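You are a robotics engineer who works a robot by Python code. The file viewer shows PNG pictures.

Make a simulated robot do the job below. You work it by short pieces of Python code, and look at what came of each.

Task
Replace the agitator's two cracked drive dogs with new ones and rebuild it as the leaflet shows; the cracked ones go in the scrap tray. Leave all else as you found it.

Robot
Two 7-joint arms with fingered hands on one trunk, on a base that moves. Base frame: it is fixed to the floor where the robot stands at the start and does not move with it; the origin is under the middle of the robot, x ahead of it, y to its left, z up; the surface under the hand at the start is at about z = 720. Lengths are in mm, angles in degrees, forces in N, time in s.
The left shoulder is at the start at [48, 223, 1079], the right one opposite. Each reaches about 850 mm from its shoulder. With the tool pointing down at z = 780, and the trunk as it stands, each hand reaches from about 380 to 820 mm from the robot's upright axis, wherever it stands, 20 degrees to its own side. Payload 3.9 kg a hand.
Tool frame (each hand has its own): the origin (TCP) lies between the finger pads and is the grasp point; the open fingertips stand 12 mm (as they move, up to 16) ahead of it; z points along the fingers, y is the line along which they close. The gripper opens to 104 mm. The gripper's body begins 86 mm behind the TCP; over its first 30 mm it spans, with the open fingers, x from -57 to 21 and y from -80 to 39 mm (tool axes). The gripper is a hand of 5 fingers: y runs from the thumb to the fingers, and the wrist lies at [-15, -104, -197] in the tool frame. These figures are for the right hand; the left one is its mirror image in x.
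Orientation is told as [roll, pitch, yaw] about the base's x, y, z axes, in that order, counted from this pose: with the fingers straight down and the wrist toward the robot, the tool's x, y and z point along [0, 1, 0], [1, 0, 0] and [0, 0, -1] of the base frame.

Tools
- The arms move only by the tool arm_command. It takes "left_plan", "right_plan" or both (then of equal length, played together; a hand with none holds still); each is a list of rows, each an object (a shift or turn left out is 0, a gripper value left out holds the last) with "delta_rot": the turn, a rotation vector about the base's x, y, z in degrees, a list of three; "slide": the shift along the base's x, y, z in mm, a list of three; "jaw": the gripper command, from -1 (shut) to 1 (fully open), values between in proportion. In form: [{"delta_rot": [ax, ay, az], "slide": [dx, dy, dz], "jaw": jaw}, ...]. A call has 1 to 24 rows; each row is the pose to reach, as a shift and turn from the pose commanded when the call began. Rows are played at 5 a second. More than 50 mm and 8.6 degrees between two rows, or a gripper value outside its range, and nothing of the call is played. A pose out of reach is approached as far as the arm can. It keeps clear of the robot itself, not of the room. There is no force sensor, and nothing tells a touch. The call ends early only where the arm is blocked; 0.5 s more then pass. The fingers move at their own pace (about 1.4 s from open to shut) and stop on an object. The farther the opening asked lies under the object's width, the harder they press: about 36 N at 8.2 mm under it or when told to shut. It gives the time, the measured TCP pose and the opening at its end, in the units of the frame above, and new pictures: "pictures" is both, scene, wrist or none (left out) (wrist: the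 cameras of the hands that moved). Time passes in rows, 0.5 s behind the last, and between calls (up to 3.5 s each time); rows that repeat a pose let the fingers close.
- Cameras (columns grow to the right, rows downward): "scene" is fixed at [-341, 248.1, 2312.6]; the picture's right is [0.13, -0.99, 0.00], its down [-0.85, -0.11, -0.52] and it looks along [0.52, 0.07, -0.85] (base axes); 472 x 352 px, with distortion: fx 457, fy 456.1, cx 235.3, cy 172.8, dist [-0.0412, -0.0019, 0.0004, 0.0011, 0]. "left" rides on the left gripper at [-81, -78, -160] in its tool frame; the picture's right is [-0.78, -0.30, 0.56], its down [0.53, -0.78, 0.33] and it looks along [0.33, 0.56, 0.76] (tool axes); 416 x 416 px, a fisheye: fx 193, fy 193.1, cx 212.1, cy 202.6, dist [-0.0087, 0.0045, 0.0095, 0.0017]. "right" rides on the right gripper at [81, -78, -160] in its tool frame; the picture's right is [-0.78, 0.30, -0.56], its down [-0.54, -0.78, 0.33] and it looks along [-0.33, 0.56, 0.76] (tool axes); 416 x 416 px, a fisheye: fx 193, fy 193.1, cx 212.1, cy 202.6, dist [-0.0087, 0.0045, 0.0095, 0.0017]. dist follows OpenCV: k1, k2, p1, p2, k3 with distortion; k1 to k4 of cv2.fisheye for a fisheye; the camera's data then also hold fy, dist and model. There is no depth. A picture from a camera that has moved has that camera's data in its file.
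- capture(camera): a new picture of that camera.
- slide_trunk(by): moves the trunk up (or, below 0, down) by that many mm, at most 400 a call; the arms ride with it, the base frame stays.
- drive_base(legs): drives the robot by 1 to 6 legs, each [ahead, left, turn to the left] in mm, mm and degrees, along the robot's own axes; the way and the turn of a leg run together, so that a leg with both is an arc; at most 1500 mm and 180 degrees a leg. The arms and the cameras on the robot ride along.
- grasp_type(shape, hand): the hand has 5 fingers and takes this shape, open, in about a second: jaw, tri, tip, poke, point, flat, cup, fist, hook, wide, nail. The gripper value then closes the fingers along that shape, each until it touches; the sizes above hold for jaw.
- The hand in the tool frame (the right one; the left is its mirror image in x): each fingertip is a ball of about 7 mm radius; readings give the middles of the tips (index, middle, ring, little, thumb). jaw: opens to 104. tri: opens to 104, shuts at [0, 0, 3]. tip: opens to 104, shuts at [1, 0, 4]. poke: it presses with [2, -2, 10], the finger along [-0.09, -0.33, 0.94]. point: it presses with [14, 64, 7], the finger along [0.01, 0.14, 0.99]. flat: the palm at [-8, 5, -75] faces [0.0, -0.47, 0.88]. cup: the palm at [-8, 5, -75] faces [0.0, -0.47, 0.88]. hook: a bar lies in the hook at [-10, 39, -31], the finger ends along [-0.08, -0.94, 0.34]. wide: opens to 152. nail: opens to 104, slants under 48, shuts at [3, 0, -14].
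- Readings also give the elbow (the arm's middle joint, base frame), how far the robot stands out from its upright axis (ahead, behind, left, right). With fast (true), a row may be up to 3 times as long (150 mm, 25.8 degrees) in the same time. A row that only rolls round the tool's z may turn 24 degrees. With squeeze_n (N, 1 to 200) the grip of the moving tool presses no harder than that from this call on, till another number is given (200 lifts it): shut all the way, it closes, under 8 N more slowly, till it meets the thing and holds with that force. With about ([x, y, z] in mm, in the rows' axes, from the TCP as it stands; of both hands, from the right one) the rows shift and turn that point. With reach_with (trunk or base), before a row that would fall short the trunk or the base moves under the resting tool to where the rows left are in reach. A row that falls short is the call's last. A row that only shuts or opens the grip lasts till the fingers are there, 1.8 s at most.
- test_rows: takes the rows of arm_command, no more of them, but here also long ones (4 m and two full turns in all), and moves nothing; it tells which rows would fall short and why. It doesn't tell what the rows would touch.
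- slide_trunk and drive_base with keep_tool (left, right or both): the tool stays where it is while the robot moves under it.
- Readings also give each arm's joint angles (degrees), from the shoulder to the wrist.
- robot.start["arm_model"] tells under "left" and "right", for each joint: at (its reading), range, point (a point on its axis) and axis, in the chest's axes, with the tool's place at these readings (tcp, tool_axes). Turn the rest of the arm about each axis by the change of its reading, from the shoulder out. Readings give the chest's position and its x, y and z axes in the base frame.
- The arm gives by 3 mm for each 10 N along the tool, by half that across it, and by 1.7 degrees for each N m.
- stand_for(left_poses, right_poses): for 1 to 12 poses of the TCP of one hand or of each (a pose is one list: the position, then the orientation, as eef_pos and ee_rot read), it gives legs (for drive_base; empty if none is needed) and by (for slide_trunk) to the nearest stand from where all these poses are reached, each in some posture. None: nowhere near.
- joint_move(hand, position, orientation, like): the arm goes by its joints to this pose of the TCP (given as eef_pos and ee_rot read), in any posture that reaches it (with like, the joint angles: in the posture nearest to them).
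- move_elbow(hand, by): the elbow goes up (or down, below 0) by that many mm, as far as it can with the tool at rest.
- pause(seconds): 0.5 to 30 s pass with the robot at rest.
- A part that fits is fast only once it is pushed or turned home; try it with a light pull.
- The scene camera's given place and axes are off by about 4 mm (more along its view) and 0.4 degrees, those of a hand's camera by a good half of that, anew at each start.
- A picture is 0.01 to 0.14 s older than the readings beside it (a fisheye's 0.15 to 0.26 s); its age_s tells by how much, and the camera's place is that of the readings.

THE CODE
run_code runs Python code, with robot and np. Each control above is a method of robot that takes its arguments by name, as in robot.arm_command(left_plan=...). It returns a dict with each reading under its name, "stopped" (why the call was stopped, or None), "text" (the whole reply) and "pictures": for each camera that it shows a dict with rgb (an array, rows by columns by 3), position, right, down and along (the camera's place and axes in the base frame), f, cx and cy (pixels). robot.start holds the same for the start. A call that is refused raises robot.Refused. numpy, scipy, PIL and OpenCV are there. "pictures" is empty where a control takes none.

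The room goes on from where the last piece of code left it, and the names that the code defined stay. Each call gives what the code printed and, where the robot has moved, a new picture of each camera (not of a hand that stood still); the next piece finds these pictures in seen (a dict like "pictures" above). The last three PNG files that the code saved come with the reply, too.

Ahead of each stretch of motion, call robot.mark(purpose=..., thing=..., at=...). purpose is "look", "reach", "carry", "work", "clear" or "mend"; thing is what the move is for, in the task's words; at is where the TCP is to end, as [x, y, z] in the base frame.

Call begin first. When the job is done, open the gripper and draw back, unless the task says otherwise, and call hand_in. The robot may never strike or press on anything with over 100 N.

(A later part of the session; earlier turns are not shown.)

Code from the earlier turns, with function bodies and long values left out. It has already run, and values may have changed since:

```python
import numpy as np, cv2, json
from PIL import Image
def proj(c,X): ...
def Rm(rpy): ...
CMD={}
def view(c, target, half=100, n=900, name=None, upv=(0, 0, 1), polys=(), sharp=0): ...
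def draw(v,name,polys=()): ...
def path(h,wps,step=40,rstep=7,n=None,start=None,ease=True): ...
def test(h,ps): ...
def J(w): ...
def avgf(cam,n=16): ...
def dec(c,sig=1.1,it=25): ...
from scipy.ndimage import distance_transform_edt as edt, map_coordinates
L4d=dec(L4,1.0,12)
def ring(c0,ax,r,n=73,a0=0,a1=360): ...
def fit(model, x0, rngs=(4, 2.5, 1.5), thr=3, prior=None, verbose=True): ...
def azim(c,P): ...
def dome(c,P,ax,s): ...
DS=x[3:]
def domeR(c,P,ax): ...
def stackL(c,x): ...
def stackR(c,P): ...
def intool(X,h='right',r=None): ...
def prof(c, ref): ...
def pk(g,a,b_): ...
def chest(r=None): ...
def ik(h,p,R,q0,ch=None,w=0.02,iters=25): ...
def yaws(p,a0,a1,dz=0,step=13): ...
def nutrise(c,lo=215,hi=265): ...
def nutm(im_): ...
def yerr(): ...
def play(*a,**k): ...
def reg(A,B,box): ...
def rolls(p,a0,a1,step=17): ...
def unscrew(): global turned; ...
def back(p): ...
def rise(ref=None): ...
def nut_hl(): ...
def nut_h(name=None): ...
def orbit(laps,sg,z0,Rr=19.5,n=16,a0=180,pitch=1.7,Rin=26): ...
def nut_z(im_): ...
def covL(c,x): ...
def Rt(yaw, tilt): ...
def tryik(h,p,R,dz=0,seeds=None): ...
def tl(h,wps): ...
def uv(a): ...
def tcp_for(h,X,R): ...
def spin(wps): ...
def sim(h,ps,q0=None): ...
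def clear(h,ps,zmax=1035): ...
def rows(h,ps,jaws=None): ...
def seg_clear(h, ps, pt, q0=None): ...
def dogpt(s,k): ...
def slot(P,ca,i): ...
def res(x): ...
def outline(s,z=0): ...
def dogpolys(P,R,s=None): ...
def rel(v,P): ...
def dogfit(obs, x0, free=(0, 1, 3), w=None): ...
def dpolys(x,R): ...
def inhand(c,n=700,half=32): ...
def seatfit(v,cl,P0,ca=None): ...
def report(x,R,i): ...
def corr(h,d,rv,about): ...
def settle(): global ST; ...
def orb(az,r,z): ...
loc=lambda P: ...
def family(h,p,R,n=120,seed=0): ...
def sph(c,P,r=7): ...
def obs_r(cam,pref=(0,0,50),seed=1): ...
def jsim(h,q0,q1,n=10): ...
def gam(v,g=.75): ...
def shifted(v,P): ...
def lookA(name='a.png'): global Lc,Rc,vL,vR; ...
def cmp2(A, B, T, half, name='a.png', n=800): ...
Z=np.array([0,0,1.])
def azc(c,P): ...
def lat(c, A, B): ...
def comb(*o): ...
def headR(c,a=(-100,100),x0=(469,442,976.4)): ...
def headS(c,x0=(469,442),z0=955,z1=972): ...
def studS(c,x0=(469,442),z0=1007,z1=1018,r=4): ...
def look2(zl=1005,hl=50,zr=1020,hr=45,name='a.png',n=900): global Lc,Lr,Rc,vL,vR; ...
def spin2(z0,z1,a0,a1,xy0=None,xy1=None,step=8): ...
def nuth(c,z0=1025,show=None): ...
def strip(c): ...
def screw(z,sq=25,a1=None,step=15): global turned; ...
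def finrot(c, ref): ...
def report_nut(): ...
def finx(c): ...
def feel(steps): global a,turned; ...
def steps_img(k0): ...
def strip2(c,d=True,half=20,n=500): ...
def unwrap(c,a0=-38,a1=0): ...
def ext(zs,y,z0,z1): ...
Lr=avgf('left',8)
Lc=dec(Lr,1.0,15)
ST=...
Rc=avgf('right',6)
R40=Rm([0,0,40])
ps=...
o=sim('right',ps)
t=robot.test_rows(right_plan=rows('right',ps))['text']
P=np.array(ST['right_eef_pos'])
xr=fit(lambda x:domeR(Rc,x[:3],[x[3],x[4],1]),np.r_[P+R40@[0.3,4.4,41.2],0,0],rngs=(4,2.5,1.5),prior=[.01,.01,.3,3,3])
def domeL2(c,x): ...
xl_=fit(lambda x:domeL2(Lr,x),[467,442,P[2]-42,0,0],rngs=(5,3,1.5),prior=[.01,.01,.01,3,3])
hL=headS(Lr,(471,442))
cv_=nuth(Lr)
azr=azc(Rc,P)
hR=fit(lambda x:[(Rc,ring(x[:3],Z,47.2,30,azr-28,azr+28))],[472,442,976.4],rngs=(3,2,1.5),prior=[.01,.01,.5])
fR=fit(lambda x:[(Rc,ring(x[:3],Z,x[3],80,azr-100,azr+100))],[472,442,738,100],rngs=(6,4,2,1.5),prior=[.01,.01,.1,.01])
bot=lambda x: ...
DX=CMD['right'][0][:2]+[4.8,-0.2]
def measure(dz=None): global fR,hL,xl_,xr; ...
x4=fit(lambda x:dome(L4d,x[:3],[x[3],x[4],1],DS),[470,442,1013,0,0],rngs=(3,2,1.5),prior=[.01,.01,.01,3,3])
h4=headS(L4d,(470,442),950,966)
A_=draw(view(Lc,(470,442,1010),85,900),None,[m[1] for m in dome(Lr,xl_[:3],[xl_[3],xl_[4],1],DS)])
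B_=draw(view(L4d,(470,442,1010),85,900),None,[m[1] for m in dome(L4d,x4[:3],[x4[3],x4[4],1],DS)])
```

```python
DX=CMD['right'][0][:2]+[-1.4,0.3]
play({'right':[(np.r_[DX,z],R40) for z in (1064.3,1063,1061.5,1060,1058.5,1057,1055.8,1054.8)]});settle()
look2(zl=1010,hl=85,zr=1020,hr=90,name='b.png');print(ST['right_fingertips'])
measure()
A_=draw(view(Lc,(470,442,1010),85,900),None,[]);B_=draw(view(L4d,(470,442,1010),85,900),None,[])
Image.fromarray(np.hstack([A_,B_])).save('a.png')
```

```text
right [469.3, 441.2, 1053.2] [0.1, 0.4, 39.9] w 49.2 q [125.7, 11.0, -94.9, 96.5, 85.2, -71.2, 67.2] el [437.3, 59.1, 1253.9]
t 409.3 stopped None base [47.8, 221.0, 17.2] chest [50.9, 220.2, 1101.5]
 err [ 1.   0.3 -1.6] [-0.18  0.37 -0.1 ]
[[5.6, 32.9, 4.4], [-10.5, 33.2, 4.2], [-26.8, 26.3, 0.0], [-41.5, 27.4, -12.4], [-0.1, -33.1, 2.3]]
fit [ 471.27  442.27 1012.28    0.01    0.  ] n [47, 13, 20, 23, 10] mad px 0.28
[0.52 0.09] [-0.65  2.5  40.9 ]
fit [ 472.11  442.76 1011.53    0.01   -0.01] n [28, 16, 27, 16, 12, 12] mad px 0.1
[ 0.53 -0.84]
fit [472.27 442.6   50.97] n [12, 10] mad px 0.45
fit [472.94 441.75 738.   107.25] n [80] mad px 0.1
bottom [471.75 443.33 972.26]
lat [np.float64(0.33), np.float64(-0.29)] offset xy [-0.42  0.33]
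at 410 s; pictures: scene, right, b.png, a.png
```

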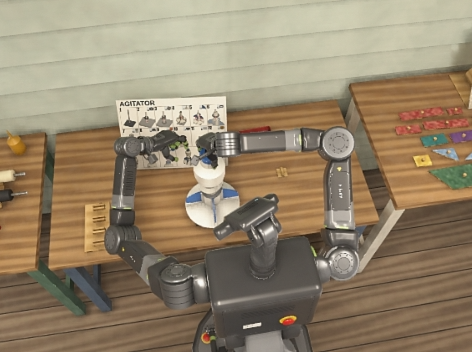

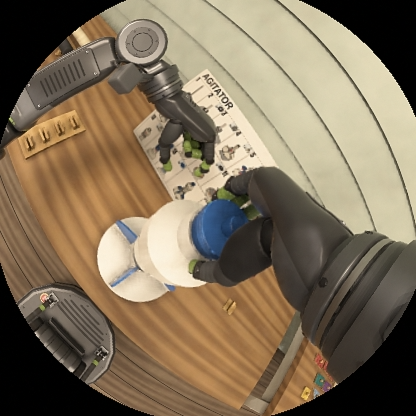

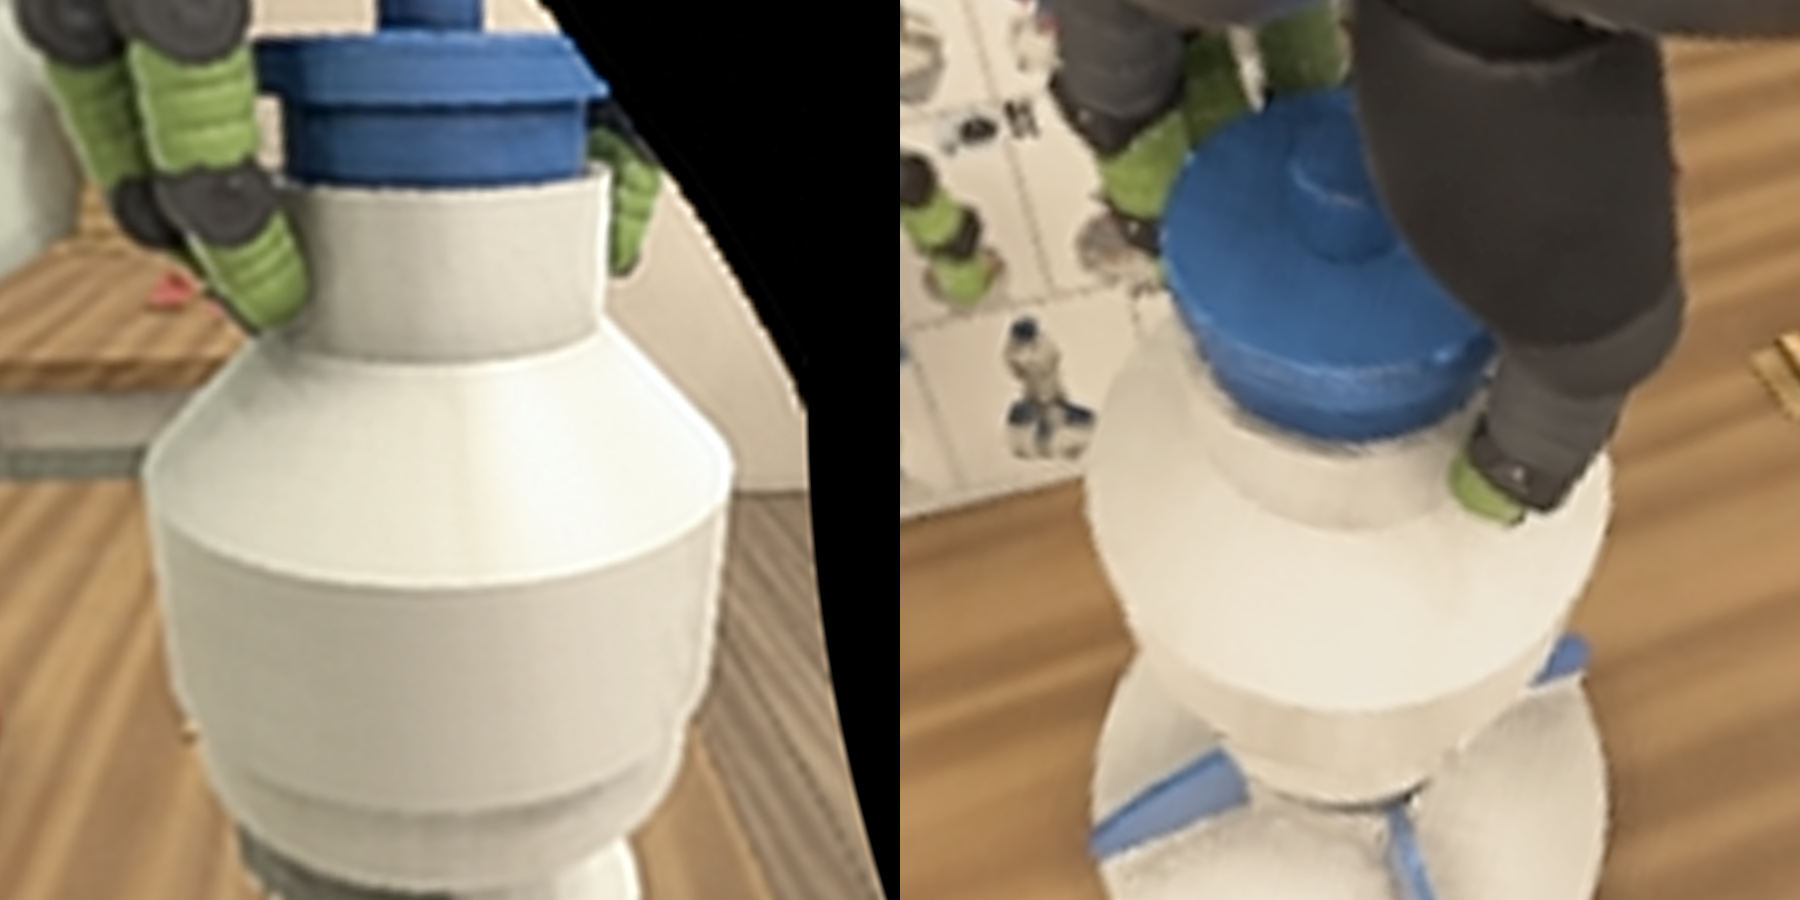

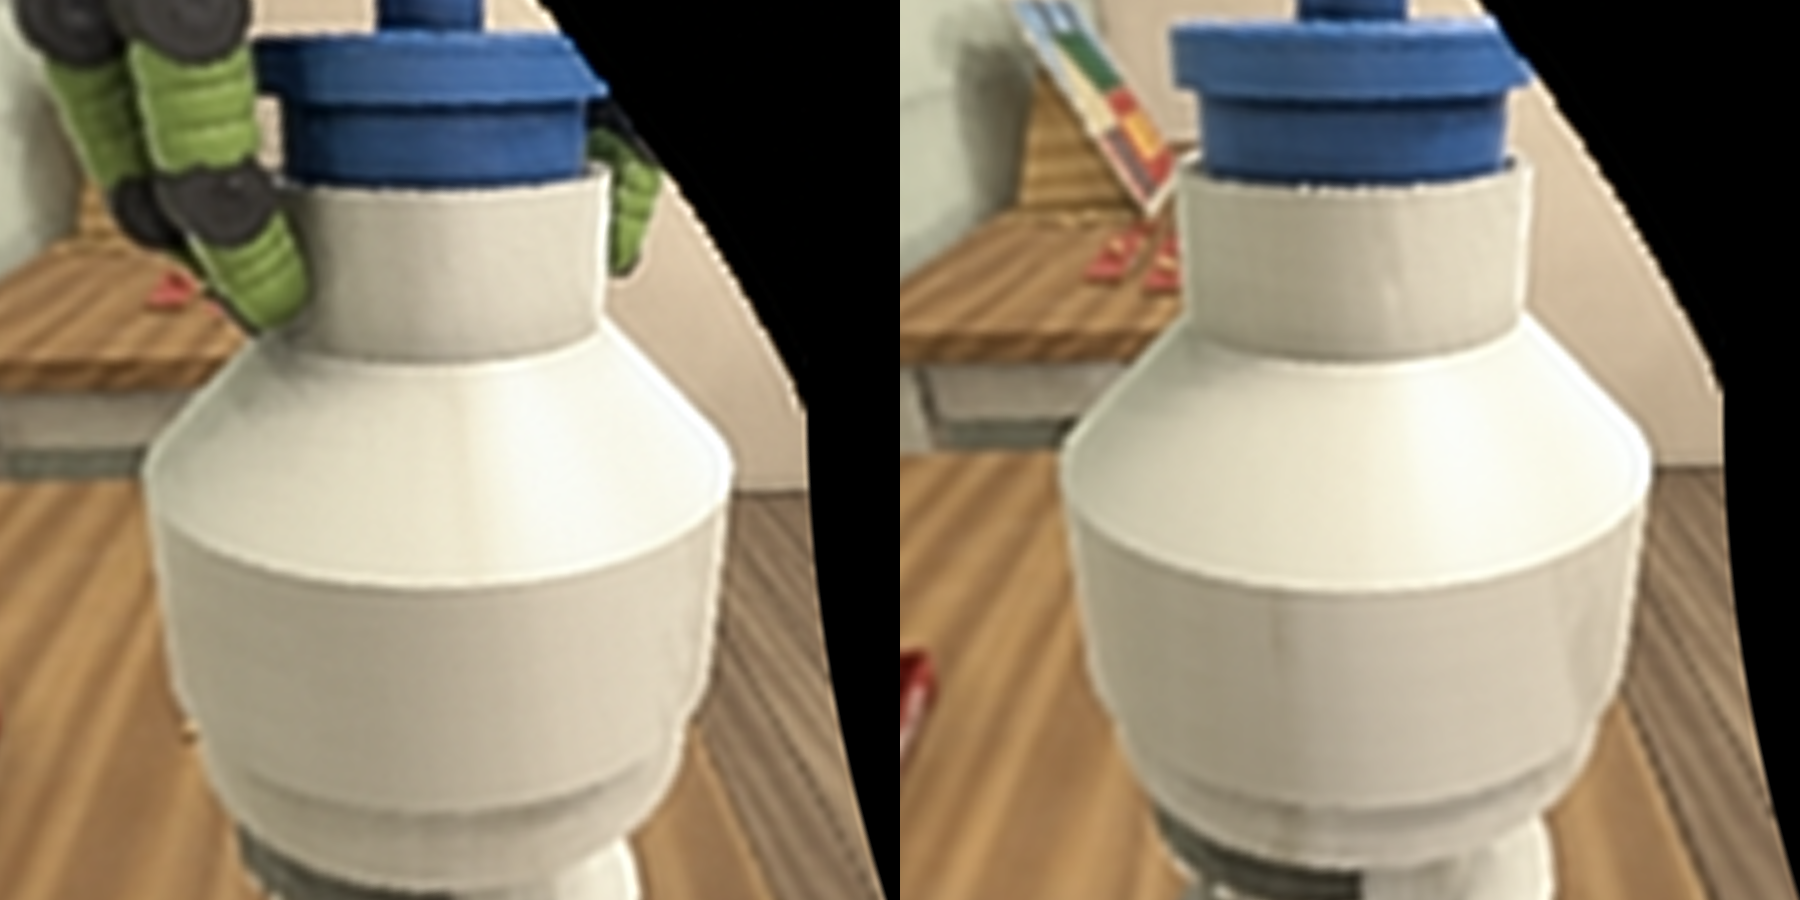

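```python
def headlow(c,h,z0):
    a=azc(c,h);return fit(lambda x:[(c,ring([h[0],h[1],x[0]],Z,50.3,40,a-45,a+45))],[z0],rngs=(3,2,1.5),thr=2)
def gap(c,x):
    b=bot(x);a=azc(c,b);zs=np.arange(-35,10,.05);A=np.radians(a+np.linspace(-30,5,25))
    X=b+np.stack([50.3*np.cos(A)[None,:]+0*zs[:,None],50.3*np.sin(A)[None,:]+0*zs[:,None],zs[:,None]+0*A[None,:]],-1)
    q=proj(c,X);im=c['rgb'].astype(float).mean(2);y=map_coordinates(im,[q[...,1],q[...,0]],order=3).mean(1)
    return ext(zs,y,-32,-10),np.round(y[::30])
print(gap(Lc,xl_),'\n',gap(L4d,x4),Lc['position'],L4d['position'])
```

```text
(np.float64(-19.10020288435382), array([123., 125., 136., 141., 113.,  81.,  75.,  78.,  74.,  64.,  81., 133., 156., 147., 146., 147., 145., 143., 140., 135., 131., 131., 147., 155., 152.,
       153., 153., 153., 153., 153.])) 
 (np.float64(-16.624476137478812), array([113., 115., 116., 122., 136., 136., 104.,  73.,  69.,  71.,  63.,  60.,  95., 149., 155., 146., 147., 146., 138., 132., 128., 140., 154., 153., 151.,
       151., 151., 151., 152., 153.])) [ 431.1  608.3 1083.1] [ 427.8  603.9 1086.1]
at 410 s; pictures: none, as the robot has not moved
```

```python
robot.mark(purpose='work',thing='push the dome home',at=[468,441,1051])
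play({'right':[(np.r_[DX,z],R40) for z in (1054,1053,1052,1051.2,1050.6)]});settle()
look2(zl=1010,hl=85,zr=1020,hr=90,name='b.png');print(ST['right_fingertips'])
measure();print(gap(Lc,xl_)[0])
A_=draw(view(Lc,(470,442,1008),85,900),None,[]);B_=draw(view(L4d,(470,442,1012),85,900),None,[])
Image.fromarray(np.hstack([A_,B_])).save('a.png')
```

```text
right [469.3, 441.5, 1052.2] [0.1, 0.3, 39.9] w 49.2 q [125.4, 11.1, -95.1, 96.9, 84.7, -71.1, 67.6] el [439.4, 61.2, 1254.8]
t 411.0 stopped None base [47.8, 221.0, 17.2] chest [50.8, 220.2, 1101.5]
 err [1.  0.6 1.6] [-0.12  0.29 -0.1 ]
[[5.6, 32.9, 4.4], [-10.5, 33.2, 4.2], [-26.8, 26.3, 0.0], [-41.5, 27.4, -12.4], [-0.1, -33.1, 2.3]]
fit [ 470.58  441.7  1010.66   -0.      0.01] n [47, 14, 21, 22, 12] mad px 0.23
[-0.22  0.39] [-0.8   1.4  41.33]
fit [ 472.5   442.09 1008.92   -0.     -0.  ] n [29, 16, 26, 16, 12, 12] mad px 0.1
[-0.01 -0.25]
fit [472.24 442.66  50.67] n [9, 10] mad px 0.31
fit [471.32 441.67 738.   107.14] n [80] mad px 0.01
bottom [472.51 442.26 969.65]
lat [np.float64(-0.17), np.float64(0.29)] offset xy [ 0.25 -0.31]
-17.426972088856658
at 412 s; pictures: scene, right, b.png, a.png
```

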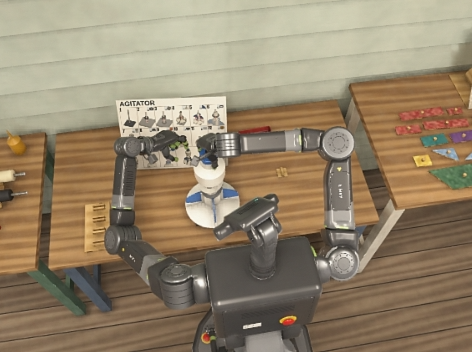

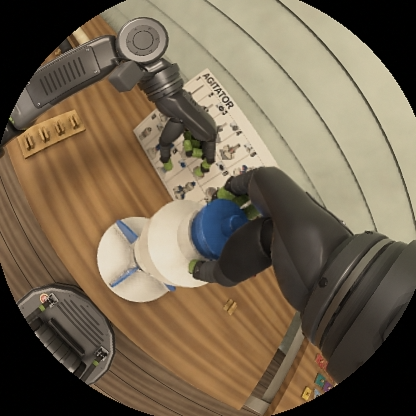

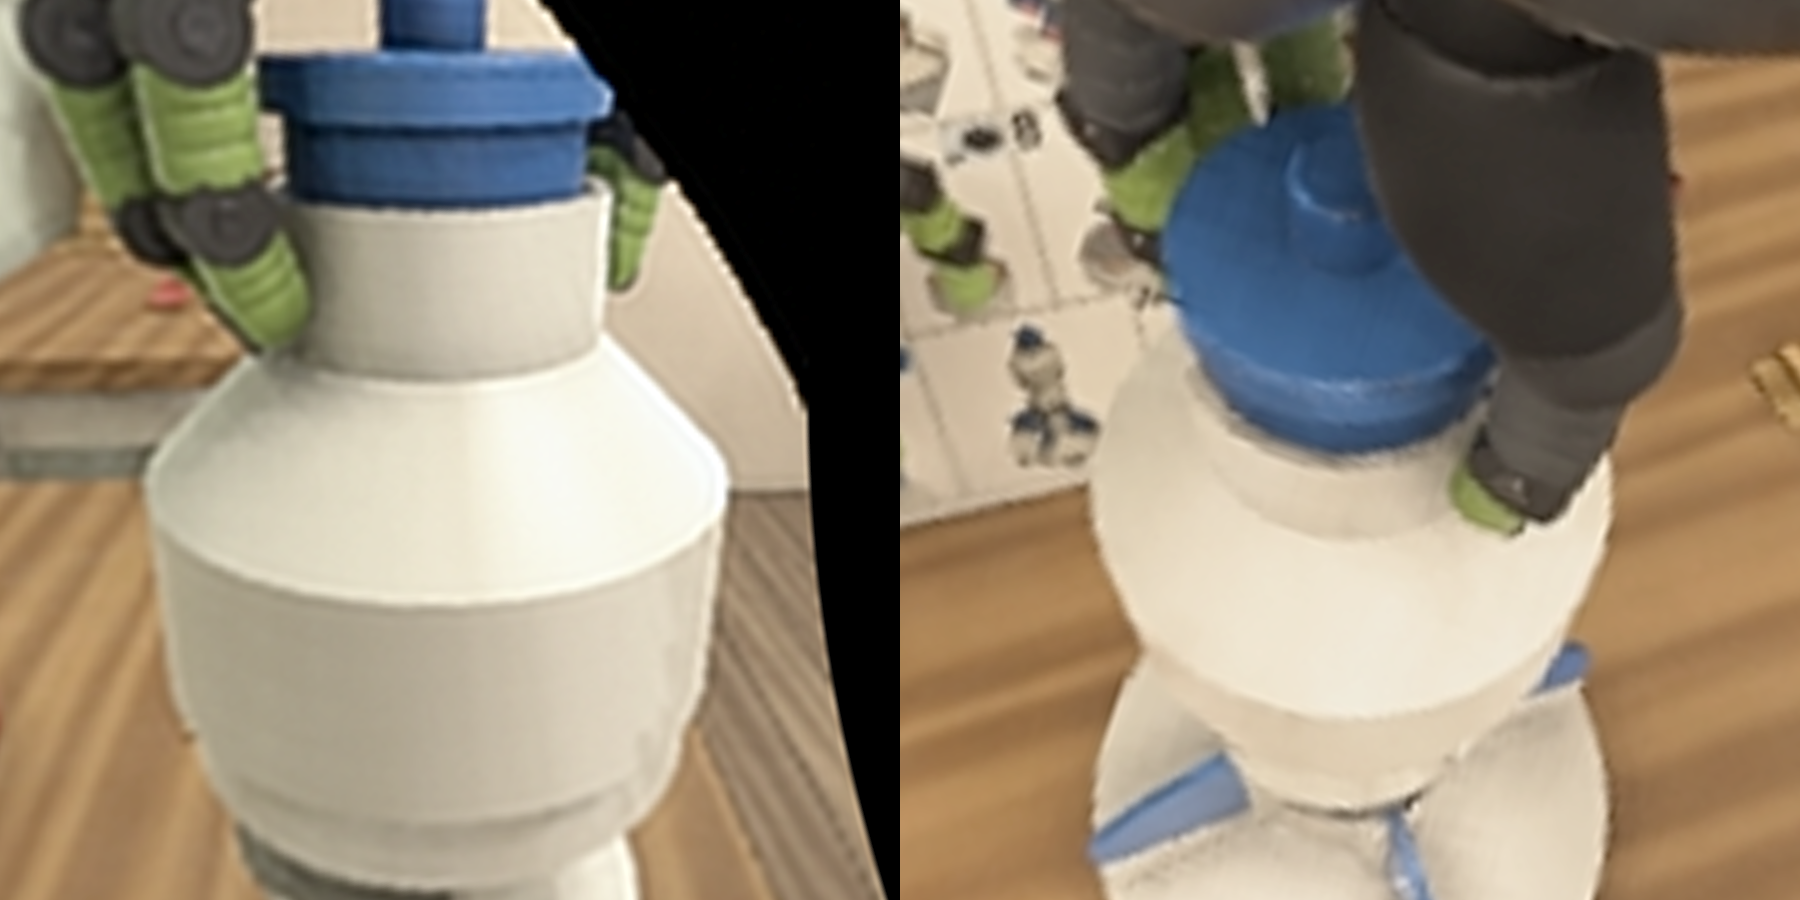

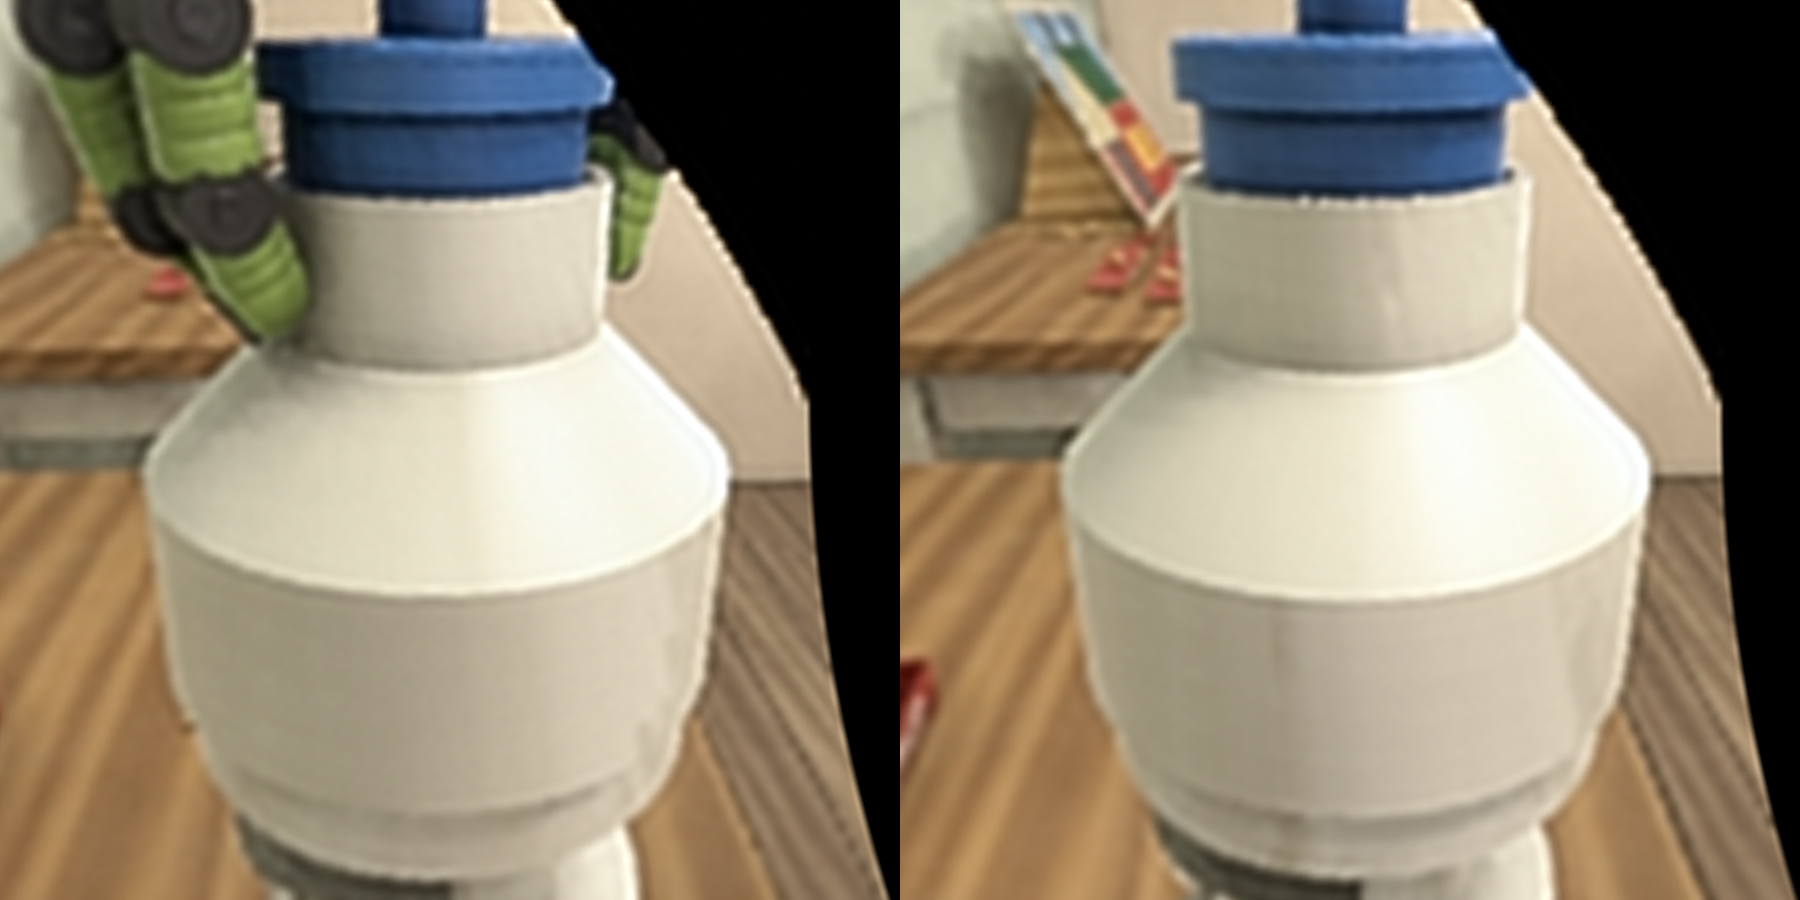

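```python
def edgez(c,axy,r,z0,z1,sgn,a0=-25,a1=10,ch=None):
    a=azc(c,axy);zs=np.arange(z0-4,z1+4,.05);A=np.radians(a+np.linspace(a0,a1,41))
    X=np.stack([axy[0]+r*np.cos(A)[None,:]+0*zs[:,None],axy[1]+r*np.sin(A)[None,:]+0*zs[:,None],zs[:,None]+0*A[None,:]],-1)
    q=proj(c,X);im=c['rgb'].astype(float);im=im.mean(2) if ch is None else im[...,ch];y=map_coordinates(im,[q[...,1],q[...,0]],order=3).mean(1)
    return ext(zs,sgn*y,z0,z1)
def heights(c,axy,dz):
    hl=edgez(c,axy,50.3,952+dz,962+dz,1);db=edgez(c,axy,53.5,970+dz,978+dz,1);sh=edgez(c,axy,53.5,1009+dz,1017+dz,1);nt=edgez(c,axy,27.8,1058+dz,1068+dz,-1,ch=0)
    return np.round([hl,db-hl,sh-hl,nt-hl],2)
print(heights(L4d,(469.05,441.9),0),heights(Lc,(472.3,442.4),-4),heights(Lc,(472.3,443.4),-3.5),heights(L4d,(469.05,442.9),0))
```

```text
[957.23  16.57  55.73 105.9 ] [952.37  17.66  56.96 106.67] [953.47  17.52  56.5  105.74] [958.35  16.43  55.27 104.95]
at 412 s; pictures: none, as the robot has not moved
```

```python
h_before=heights(Lc,(472.3,442.4),-4)
play({'right':[(np.r_[DX,z],R40) for z in (1049.8,1048.9,1048.1)]});settle()
look2(zl=1010,hl=85,zr=1020,hr=90,name='b.png');print(ST['right_fingertips'])
print(h_before,heights(Lc,(472.3,442.4),-4))
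measure();print(gap(Lc,xl_)[0])
```

```text
right [468.5, 441.3, 1051.5] [0.1, 0.1, 40.1] w 49.3 q [125.3, 11.1, -95.1, 97.0, 84.5, -70.9, 67.8] el [438.8, 60.7, 1254.4]
t 412.4 stopped None base [47.8, 221.1, 17.2] chest [49.6, 222.1, 1101.1]
 err [0.2 0.4 3.4] [0.01 0.14 0.1 ]
[[5.6, 32.9, 4.4], [-10.5, 33.2, 4.2], [-26.8, 26.3, 0.0], [-41.5, 27.4, -12.4], [-0.1, -33.1, 2.3]]
[952.37  17.66  56.96 106.67] [952.81  16.82  56.41 106.43]
fit [ 471.19  442.81 1010.08   -0.      0.  ] n [48, 14, 21, 21, 11] mad px 0.26
[-0.07  0.27] [-0.58  3.17 41.41]
fit [ 471.83  442.69 1009.19   -0.     -0.01] n [28, 16, 27, 16, 12, 12] mad px 0.1
[-0.04 -0.36]
fit [472.19 442.52  50.69] n [10, 8] mad px 0.37
fit [472.76 442.7  738.   107.16] n [80] mad px 0.1
bottom [471.86 442.94 969.92]
lat [np.float64(0.22), np.float64(0.2)] offset xy [-0.18 -0.19]
-16.47641818594466
at 413 s; pictures: scene, b.png
```

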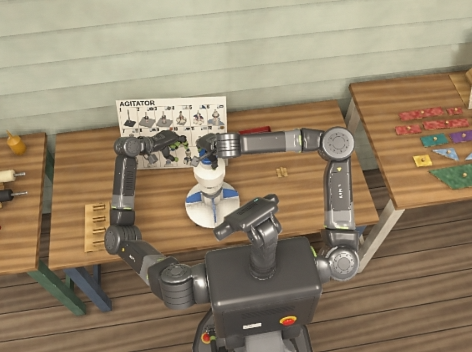

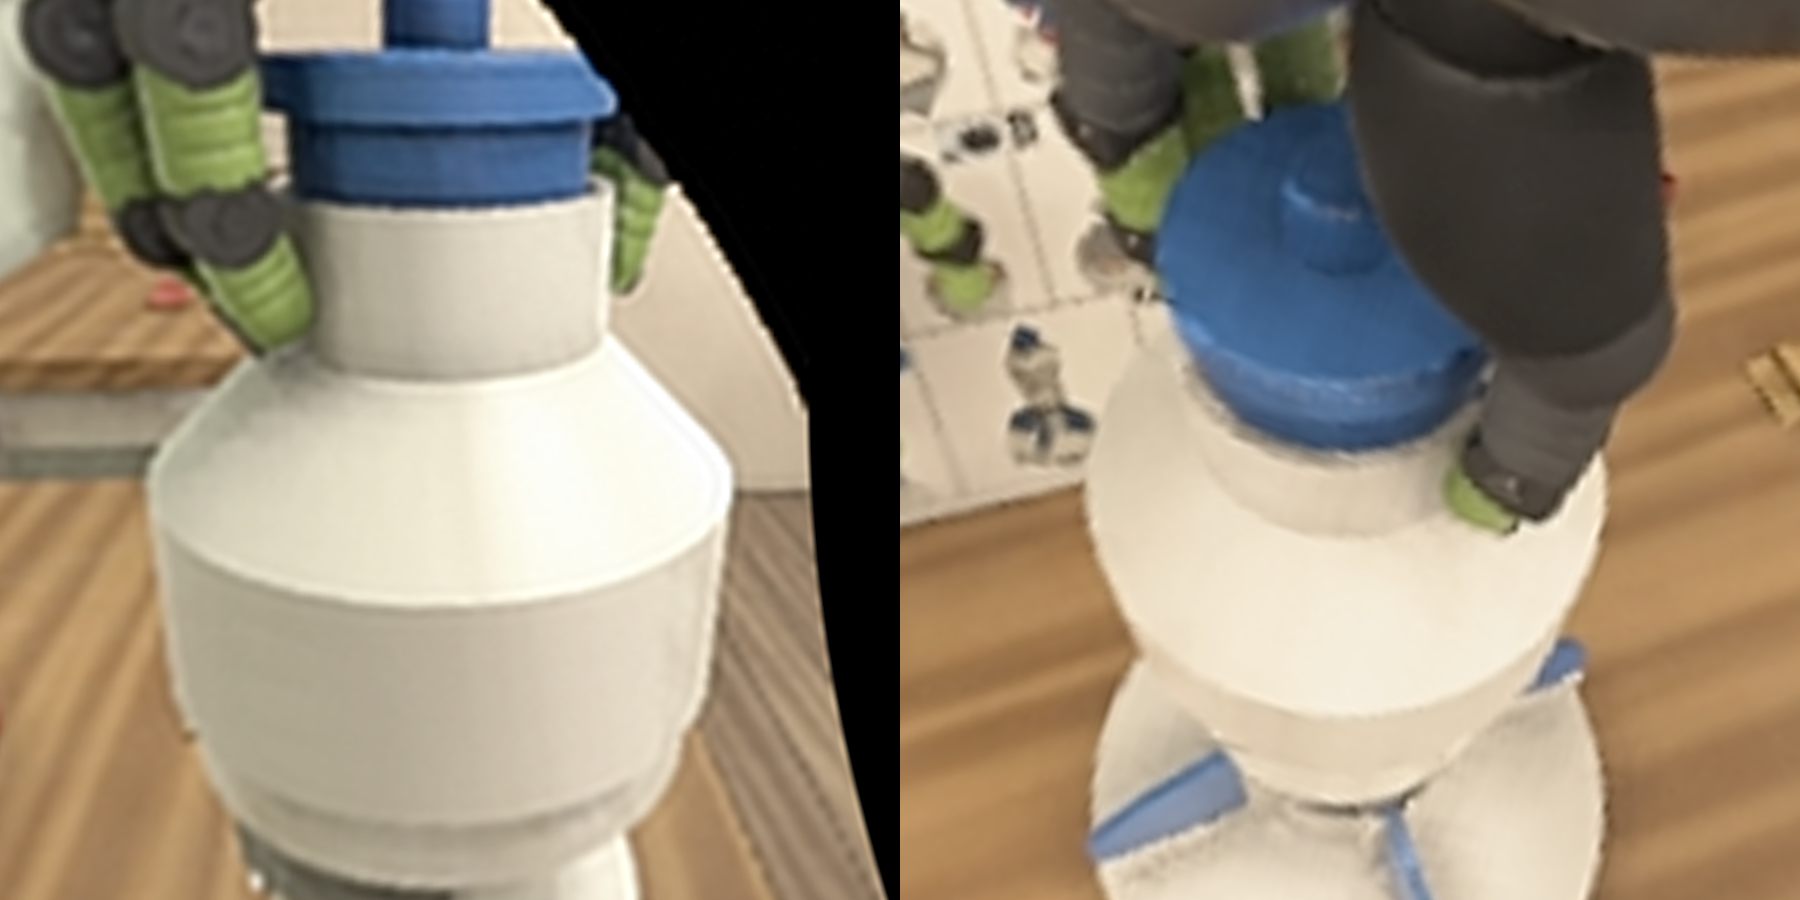

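```python
robot.mark(purpose='clear',thing='dome with cup and lid',at=[480,180,1060])
play({'right':[(np.r_[DX,z],R40) for z in (1050,1051.5,1052,1052.5,1055,1066,1085,1108,1128)]},{'right':J(88)})
Lr=avgf('left',8);Lc=dec(Lr,1.0,15);LF=Lc
print(heights(Lc,(472.2,442.6),-4),heights(L4d,(469.05,441.9),0))
A_=draw(view(Lc,(471,442,1016),95,900),None,[]);B_=draw(view(L4d,(469,442,1020),95,900),None,[])
Image.fromarray(np.hstack([A_,B_])).save('a.png')
p,R=CMD['right']
psR=path('right',[(np.array([470,370,1140.]),Rm([0,0,36])),(np.array([470,130,1040.]),Rm([0,0,22]))],step=42)
psL=path('left',[(np.array([500,640,955.]),Rm([-10,-12,-25])),(np.array([420,720,960.]),Rm([0,-5,-15]))],n=len(psR))
test('right',psR);test('left',psL)
for h,ps in(('left',psL),('right',psR)):
    for o in sim(h,ps)[::3]: print(o[0].round(),round(o[1],1),round(o[2],1),o[3].round())
print(clear('left',psL,1110),clear('right',psR,1105))
```

```text
right [466.9, 440.2, 1128.9] [0.1, 0.4, 40.0] w 90.2 q [130.5, 9.9, -89.6, 88.5, 92.4, -77.1, 59.8] el [422.5, 62.7, 1279.6]
t 415.1 stopped None base [47.8, 221.1, 17.2] chest [50.6, 221.6, 1101.4]
 err [-1.4 -0.7  0.9] [-0.18  0.37 -0.  ]
[953.22  16.79  56.34 106.3 ] [957.23  16.57  55.73 105.9 ]
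every row is in reach
right fingertips at the last pose, as now bent (base frame): [[516.0, 155.0, 1036.0], [522.0, 138.0, 1036.0], [528.0, 124.0, 1039.0], [533.0, 109.0, 1056.0], [422.0, 111.0, 1037.0]]
every row is in reach
left fingertips at the last pose, as now bent (base frame): [[447.0, 712.0, 958.0], [414.0, 730.0, 1006.0], [415.0, 747.0, 1015.0], [417.0, 759.0, 1021.0], [393.0, 727.0, 955.0]]
[ 59.  36. -24.  80.  88. -79. -24.] 0.0 0.0 [186. 687. 948.]
[ 58.  46. -23.  88.  87. -79. -18.] 0.0 0.0 [140. 722. 967.]
[ 54.  58. -22.  95.  86. -78. -14.] 0.0 0.0 [ 84. 748. 990.]
[ 50.  67. -21. 101.  85. -76. -11.] 0.0 0.0 [  34.  762. 1015.]
[131.  12. -89.  91.  92. -78.  61.] 0.0 0.0 [ 425.   52. 1281.]
[133.  29. -88. 108.  94. -83.  66.] 0.0 0.0 [ 423.  -48. 1276.]
[133.  48. -89. 125.  92. -86.  68.] 0.0 0.0 [ 402. -148. 1235.]
[128.  65. -91. 137.  86. -85.  67.] 0.0 0.0 [ 366. -220. 1178.]
150 206
at 415 s; pictures: scene, right, a.png
```

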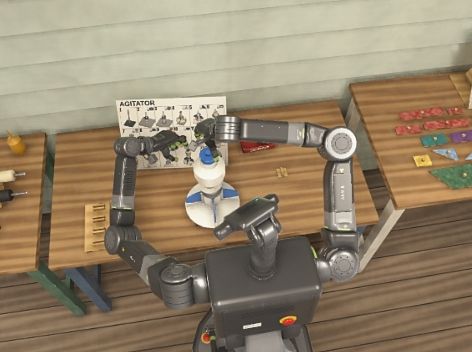

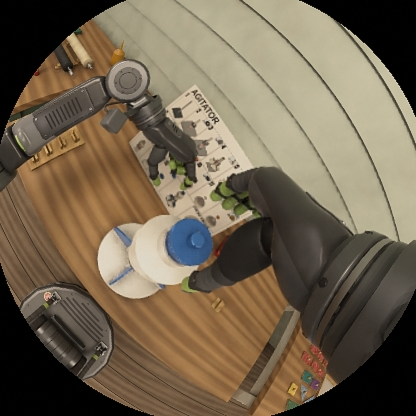

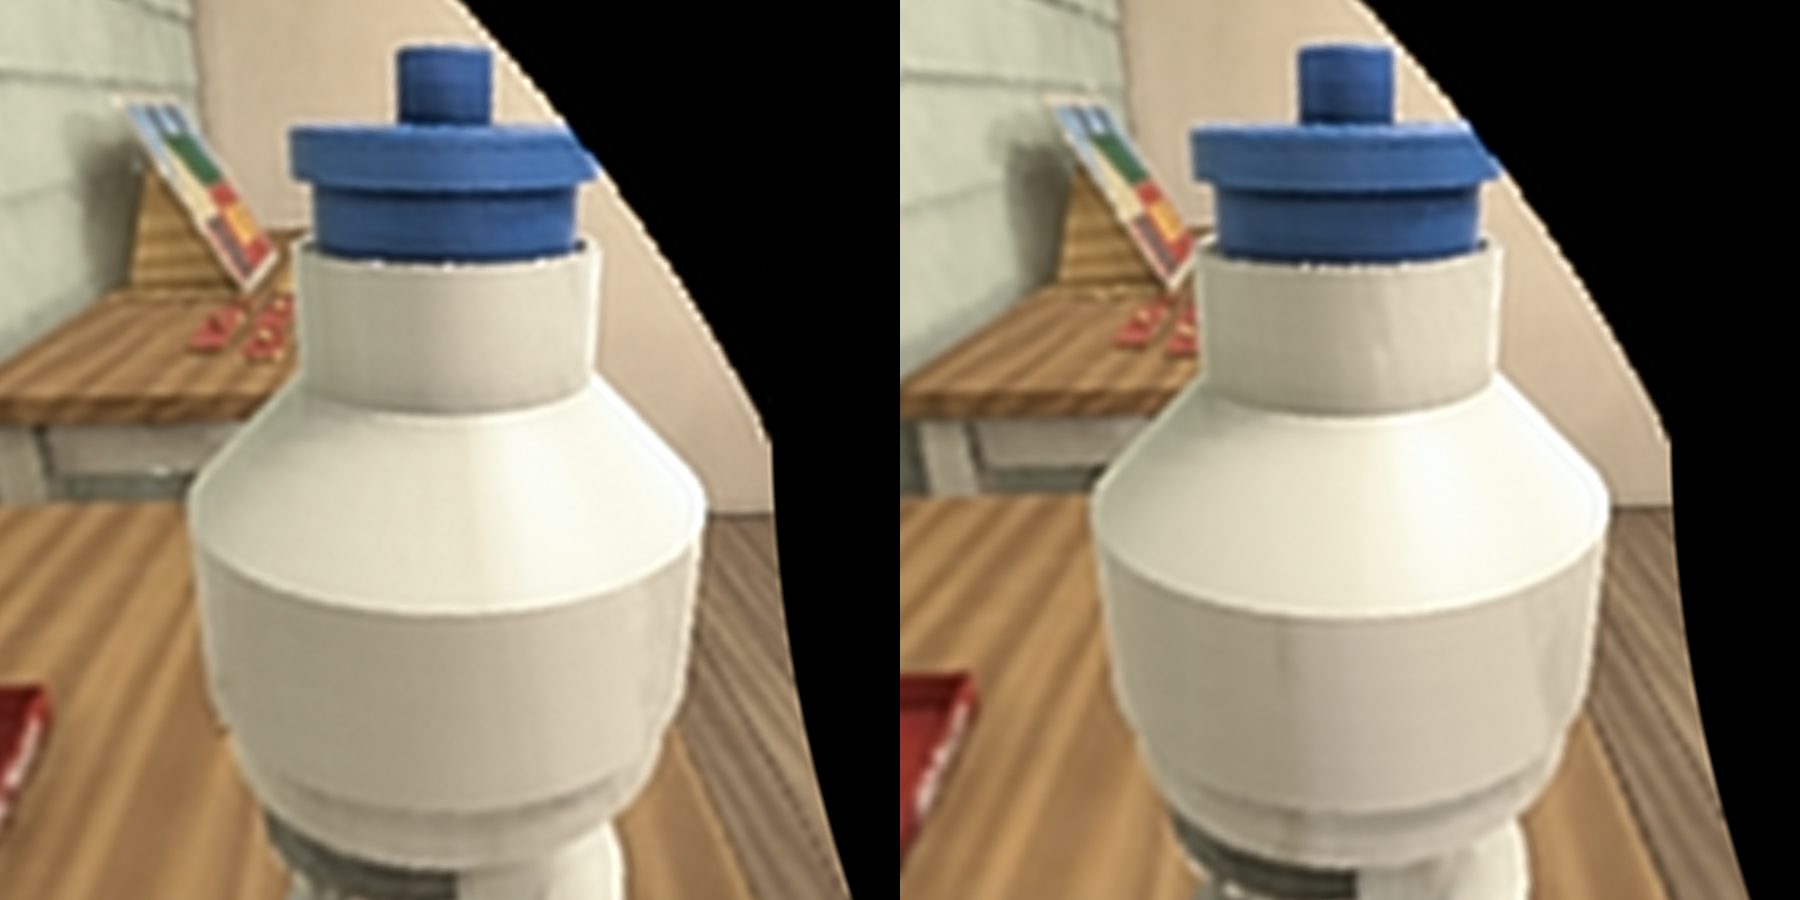

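```python
robot.mark(purpose='clear',thing='agitator',at=[470,130,1040])
play({'left':psL,'right':psR},{'left':1,'right':1})
SF=avgf('scene',6)
a=cv2.resize(robot.start['pictures']['scene']['rgb'][60:290],None,fx=3.2,fy=3.2,interpolation=cv2.INTER_CUBIC);b=cv2.resize(SF['rgb'][60:290],None,fx=3.2,fy=3.2,interpolation=cv2.INTER_CUBIC)
Image.fromarray(np.vstack([a,b])).save('a.png')
Rc=avgf('right',3);view(Rc,(800,308,735),90,700,'b.png')
```

```text
left [421.4, 720.5, 961.2] [-0.1, -5.3, -14.8] w 92.2 q [47.1, 62.9, -13.6, 101.1, 82.0, -80.8, -11.0] el [45.0, 754.7, 991.7]
right [470.1, 128.0, 1041.5] [0.1, -0.1, 22.3] w 96.7 q [133.2, 65.9, -95.7, 136.3, 86.8, -83.0, 66.4] el [358.6, -222.7, 1184.8]
t 417.8 stopped None base [47.8, 221.1, 17.2] chest [49.5, 220.4, 1099.8]
 err [1.4 0.5 1.2] [-0.17 -0.26  0.19]
 err [ 0.1 -2.   1.5] [ 0.13 -0.05  0.3 ]
["left joints allow a turn about the tool's z of: [150.0, -180.0]", "right joints allow a turn about the tool's z of: [130.0, -220.0]"]
at 420 s; pictures: scene, right, left, a.png, b.png
```

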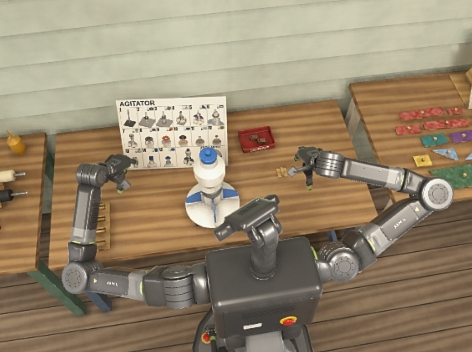

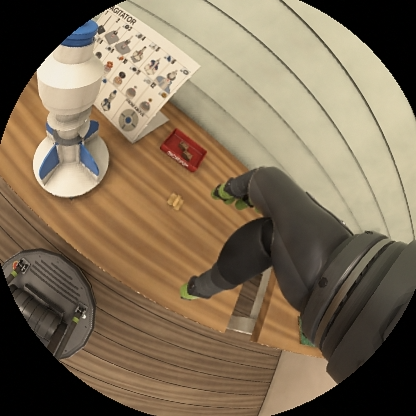

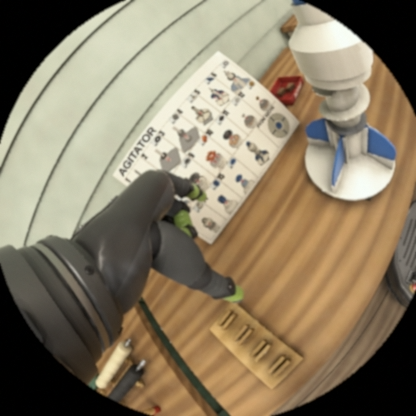

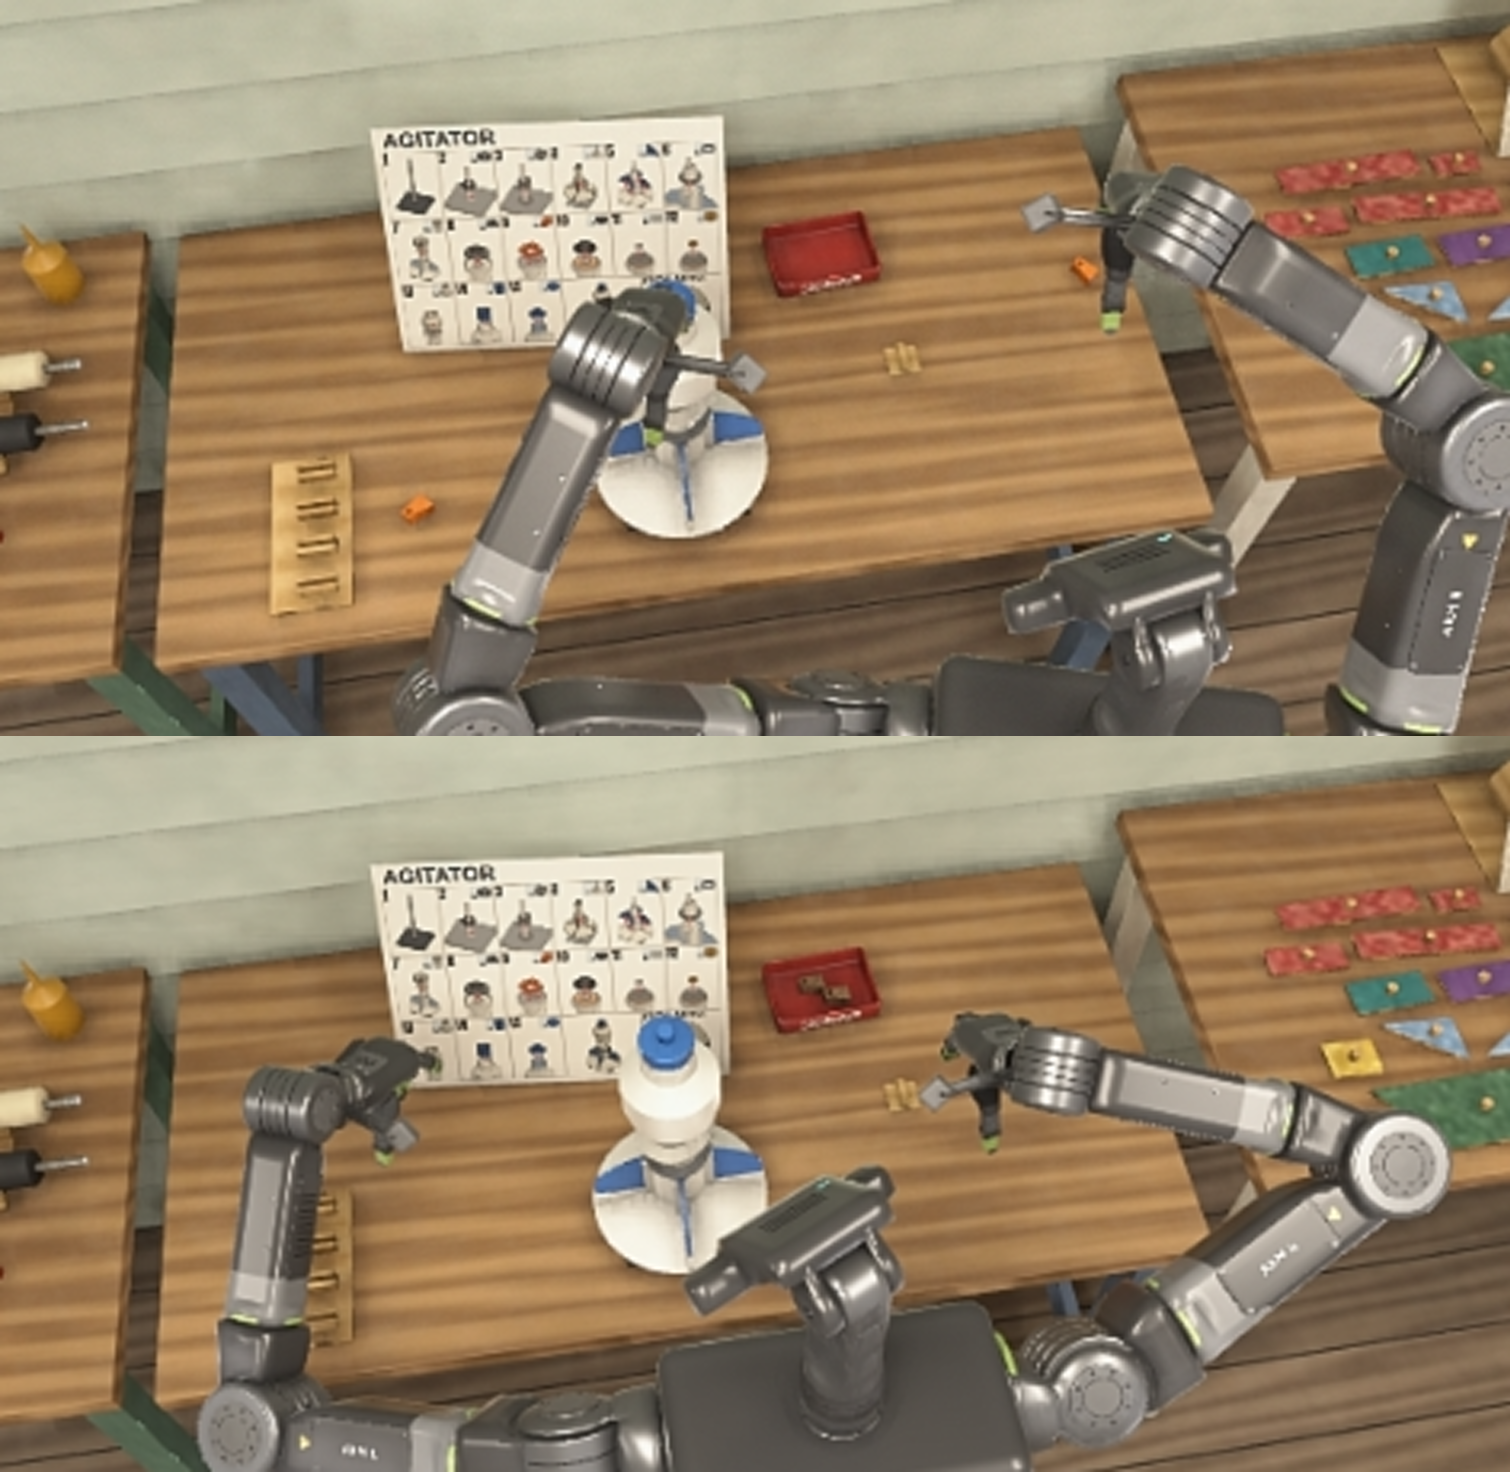

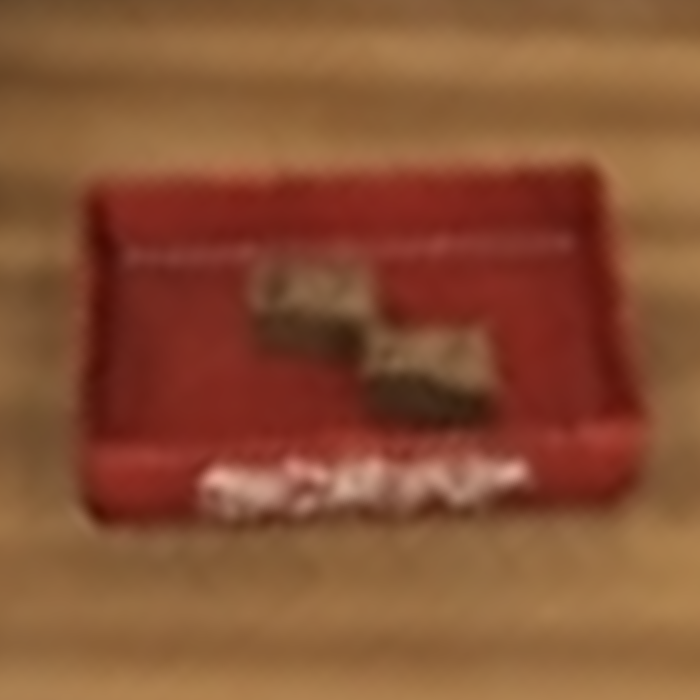

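Request:
hand_in()

```text
Handed in.
```

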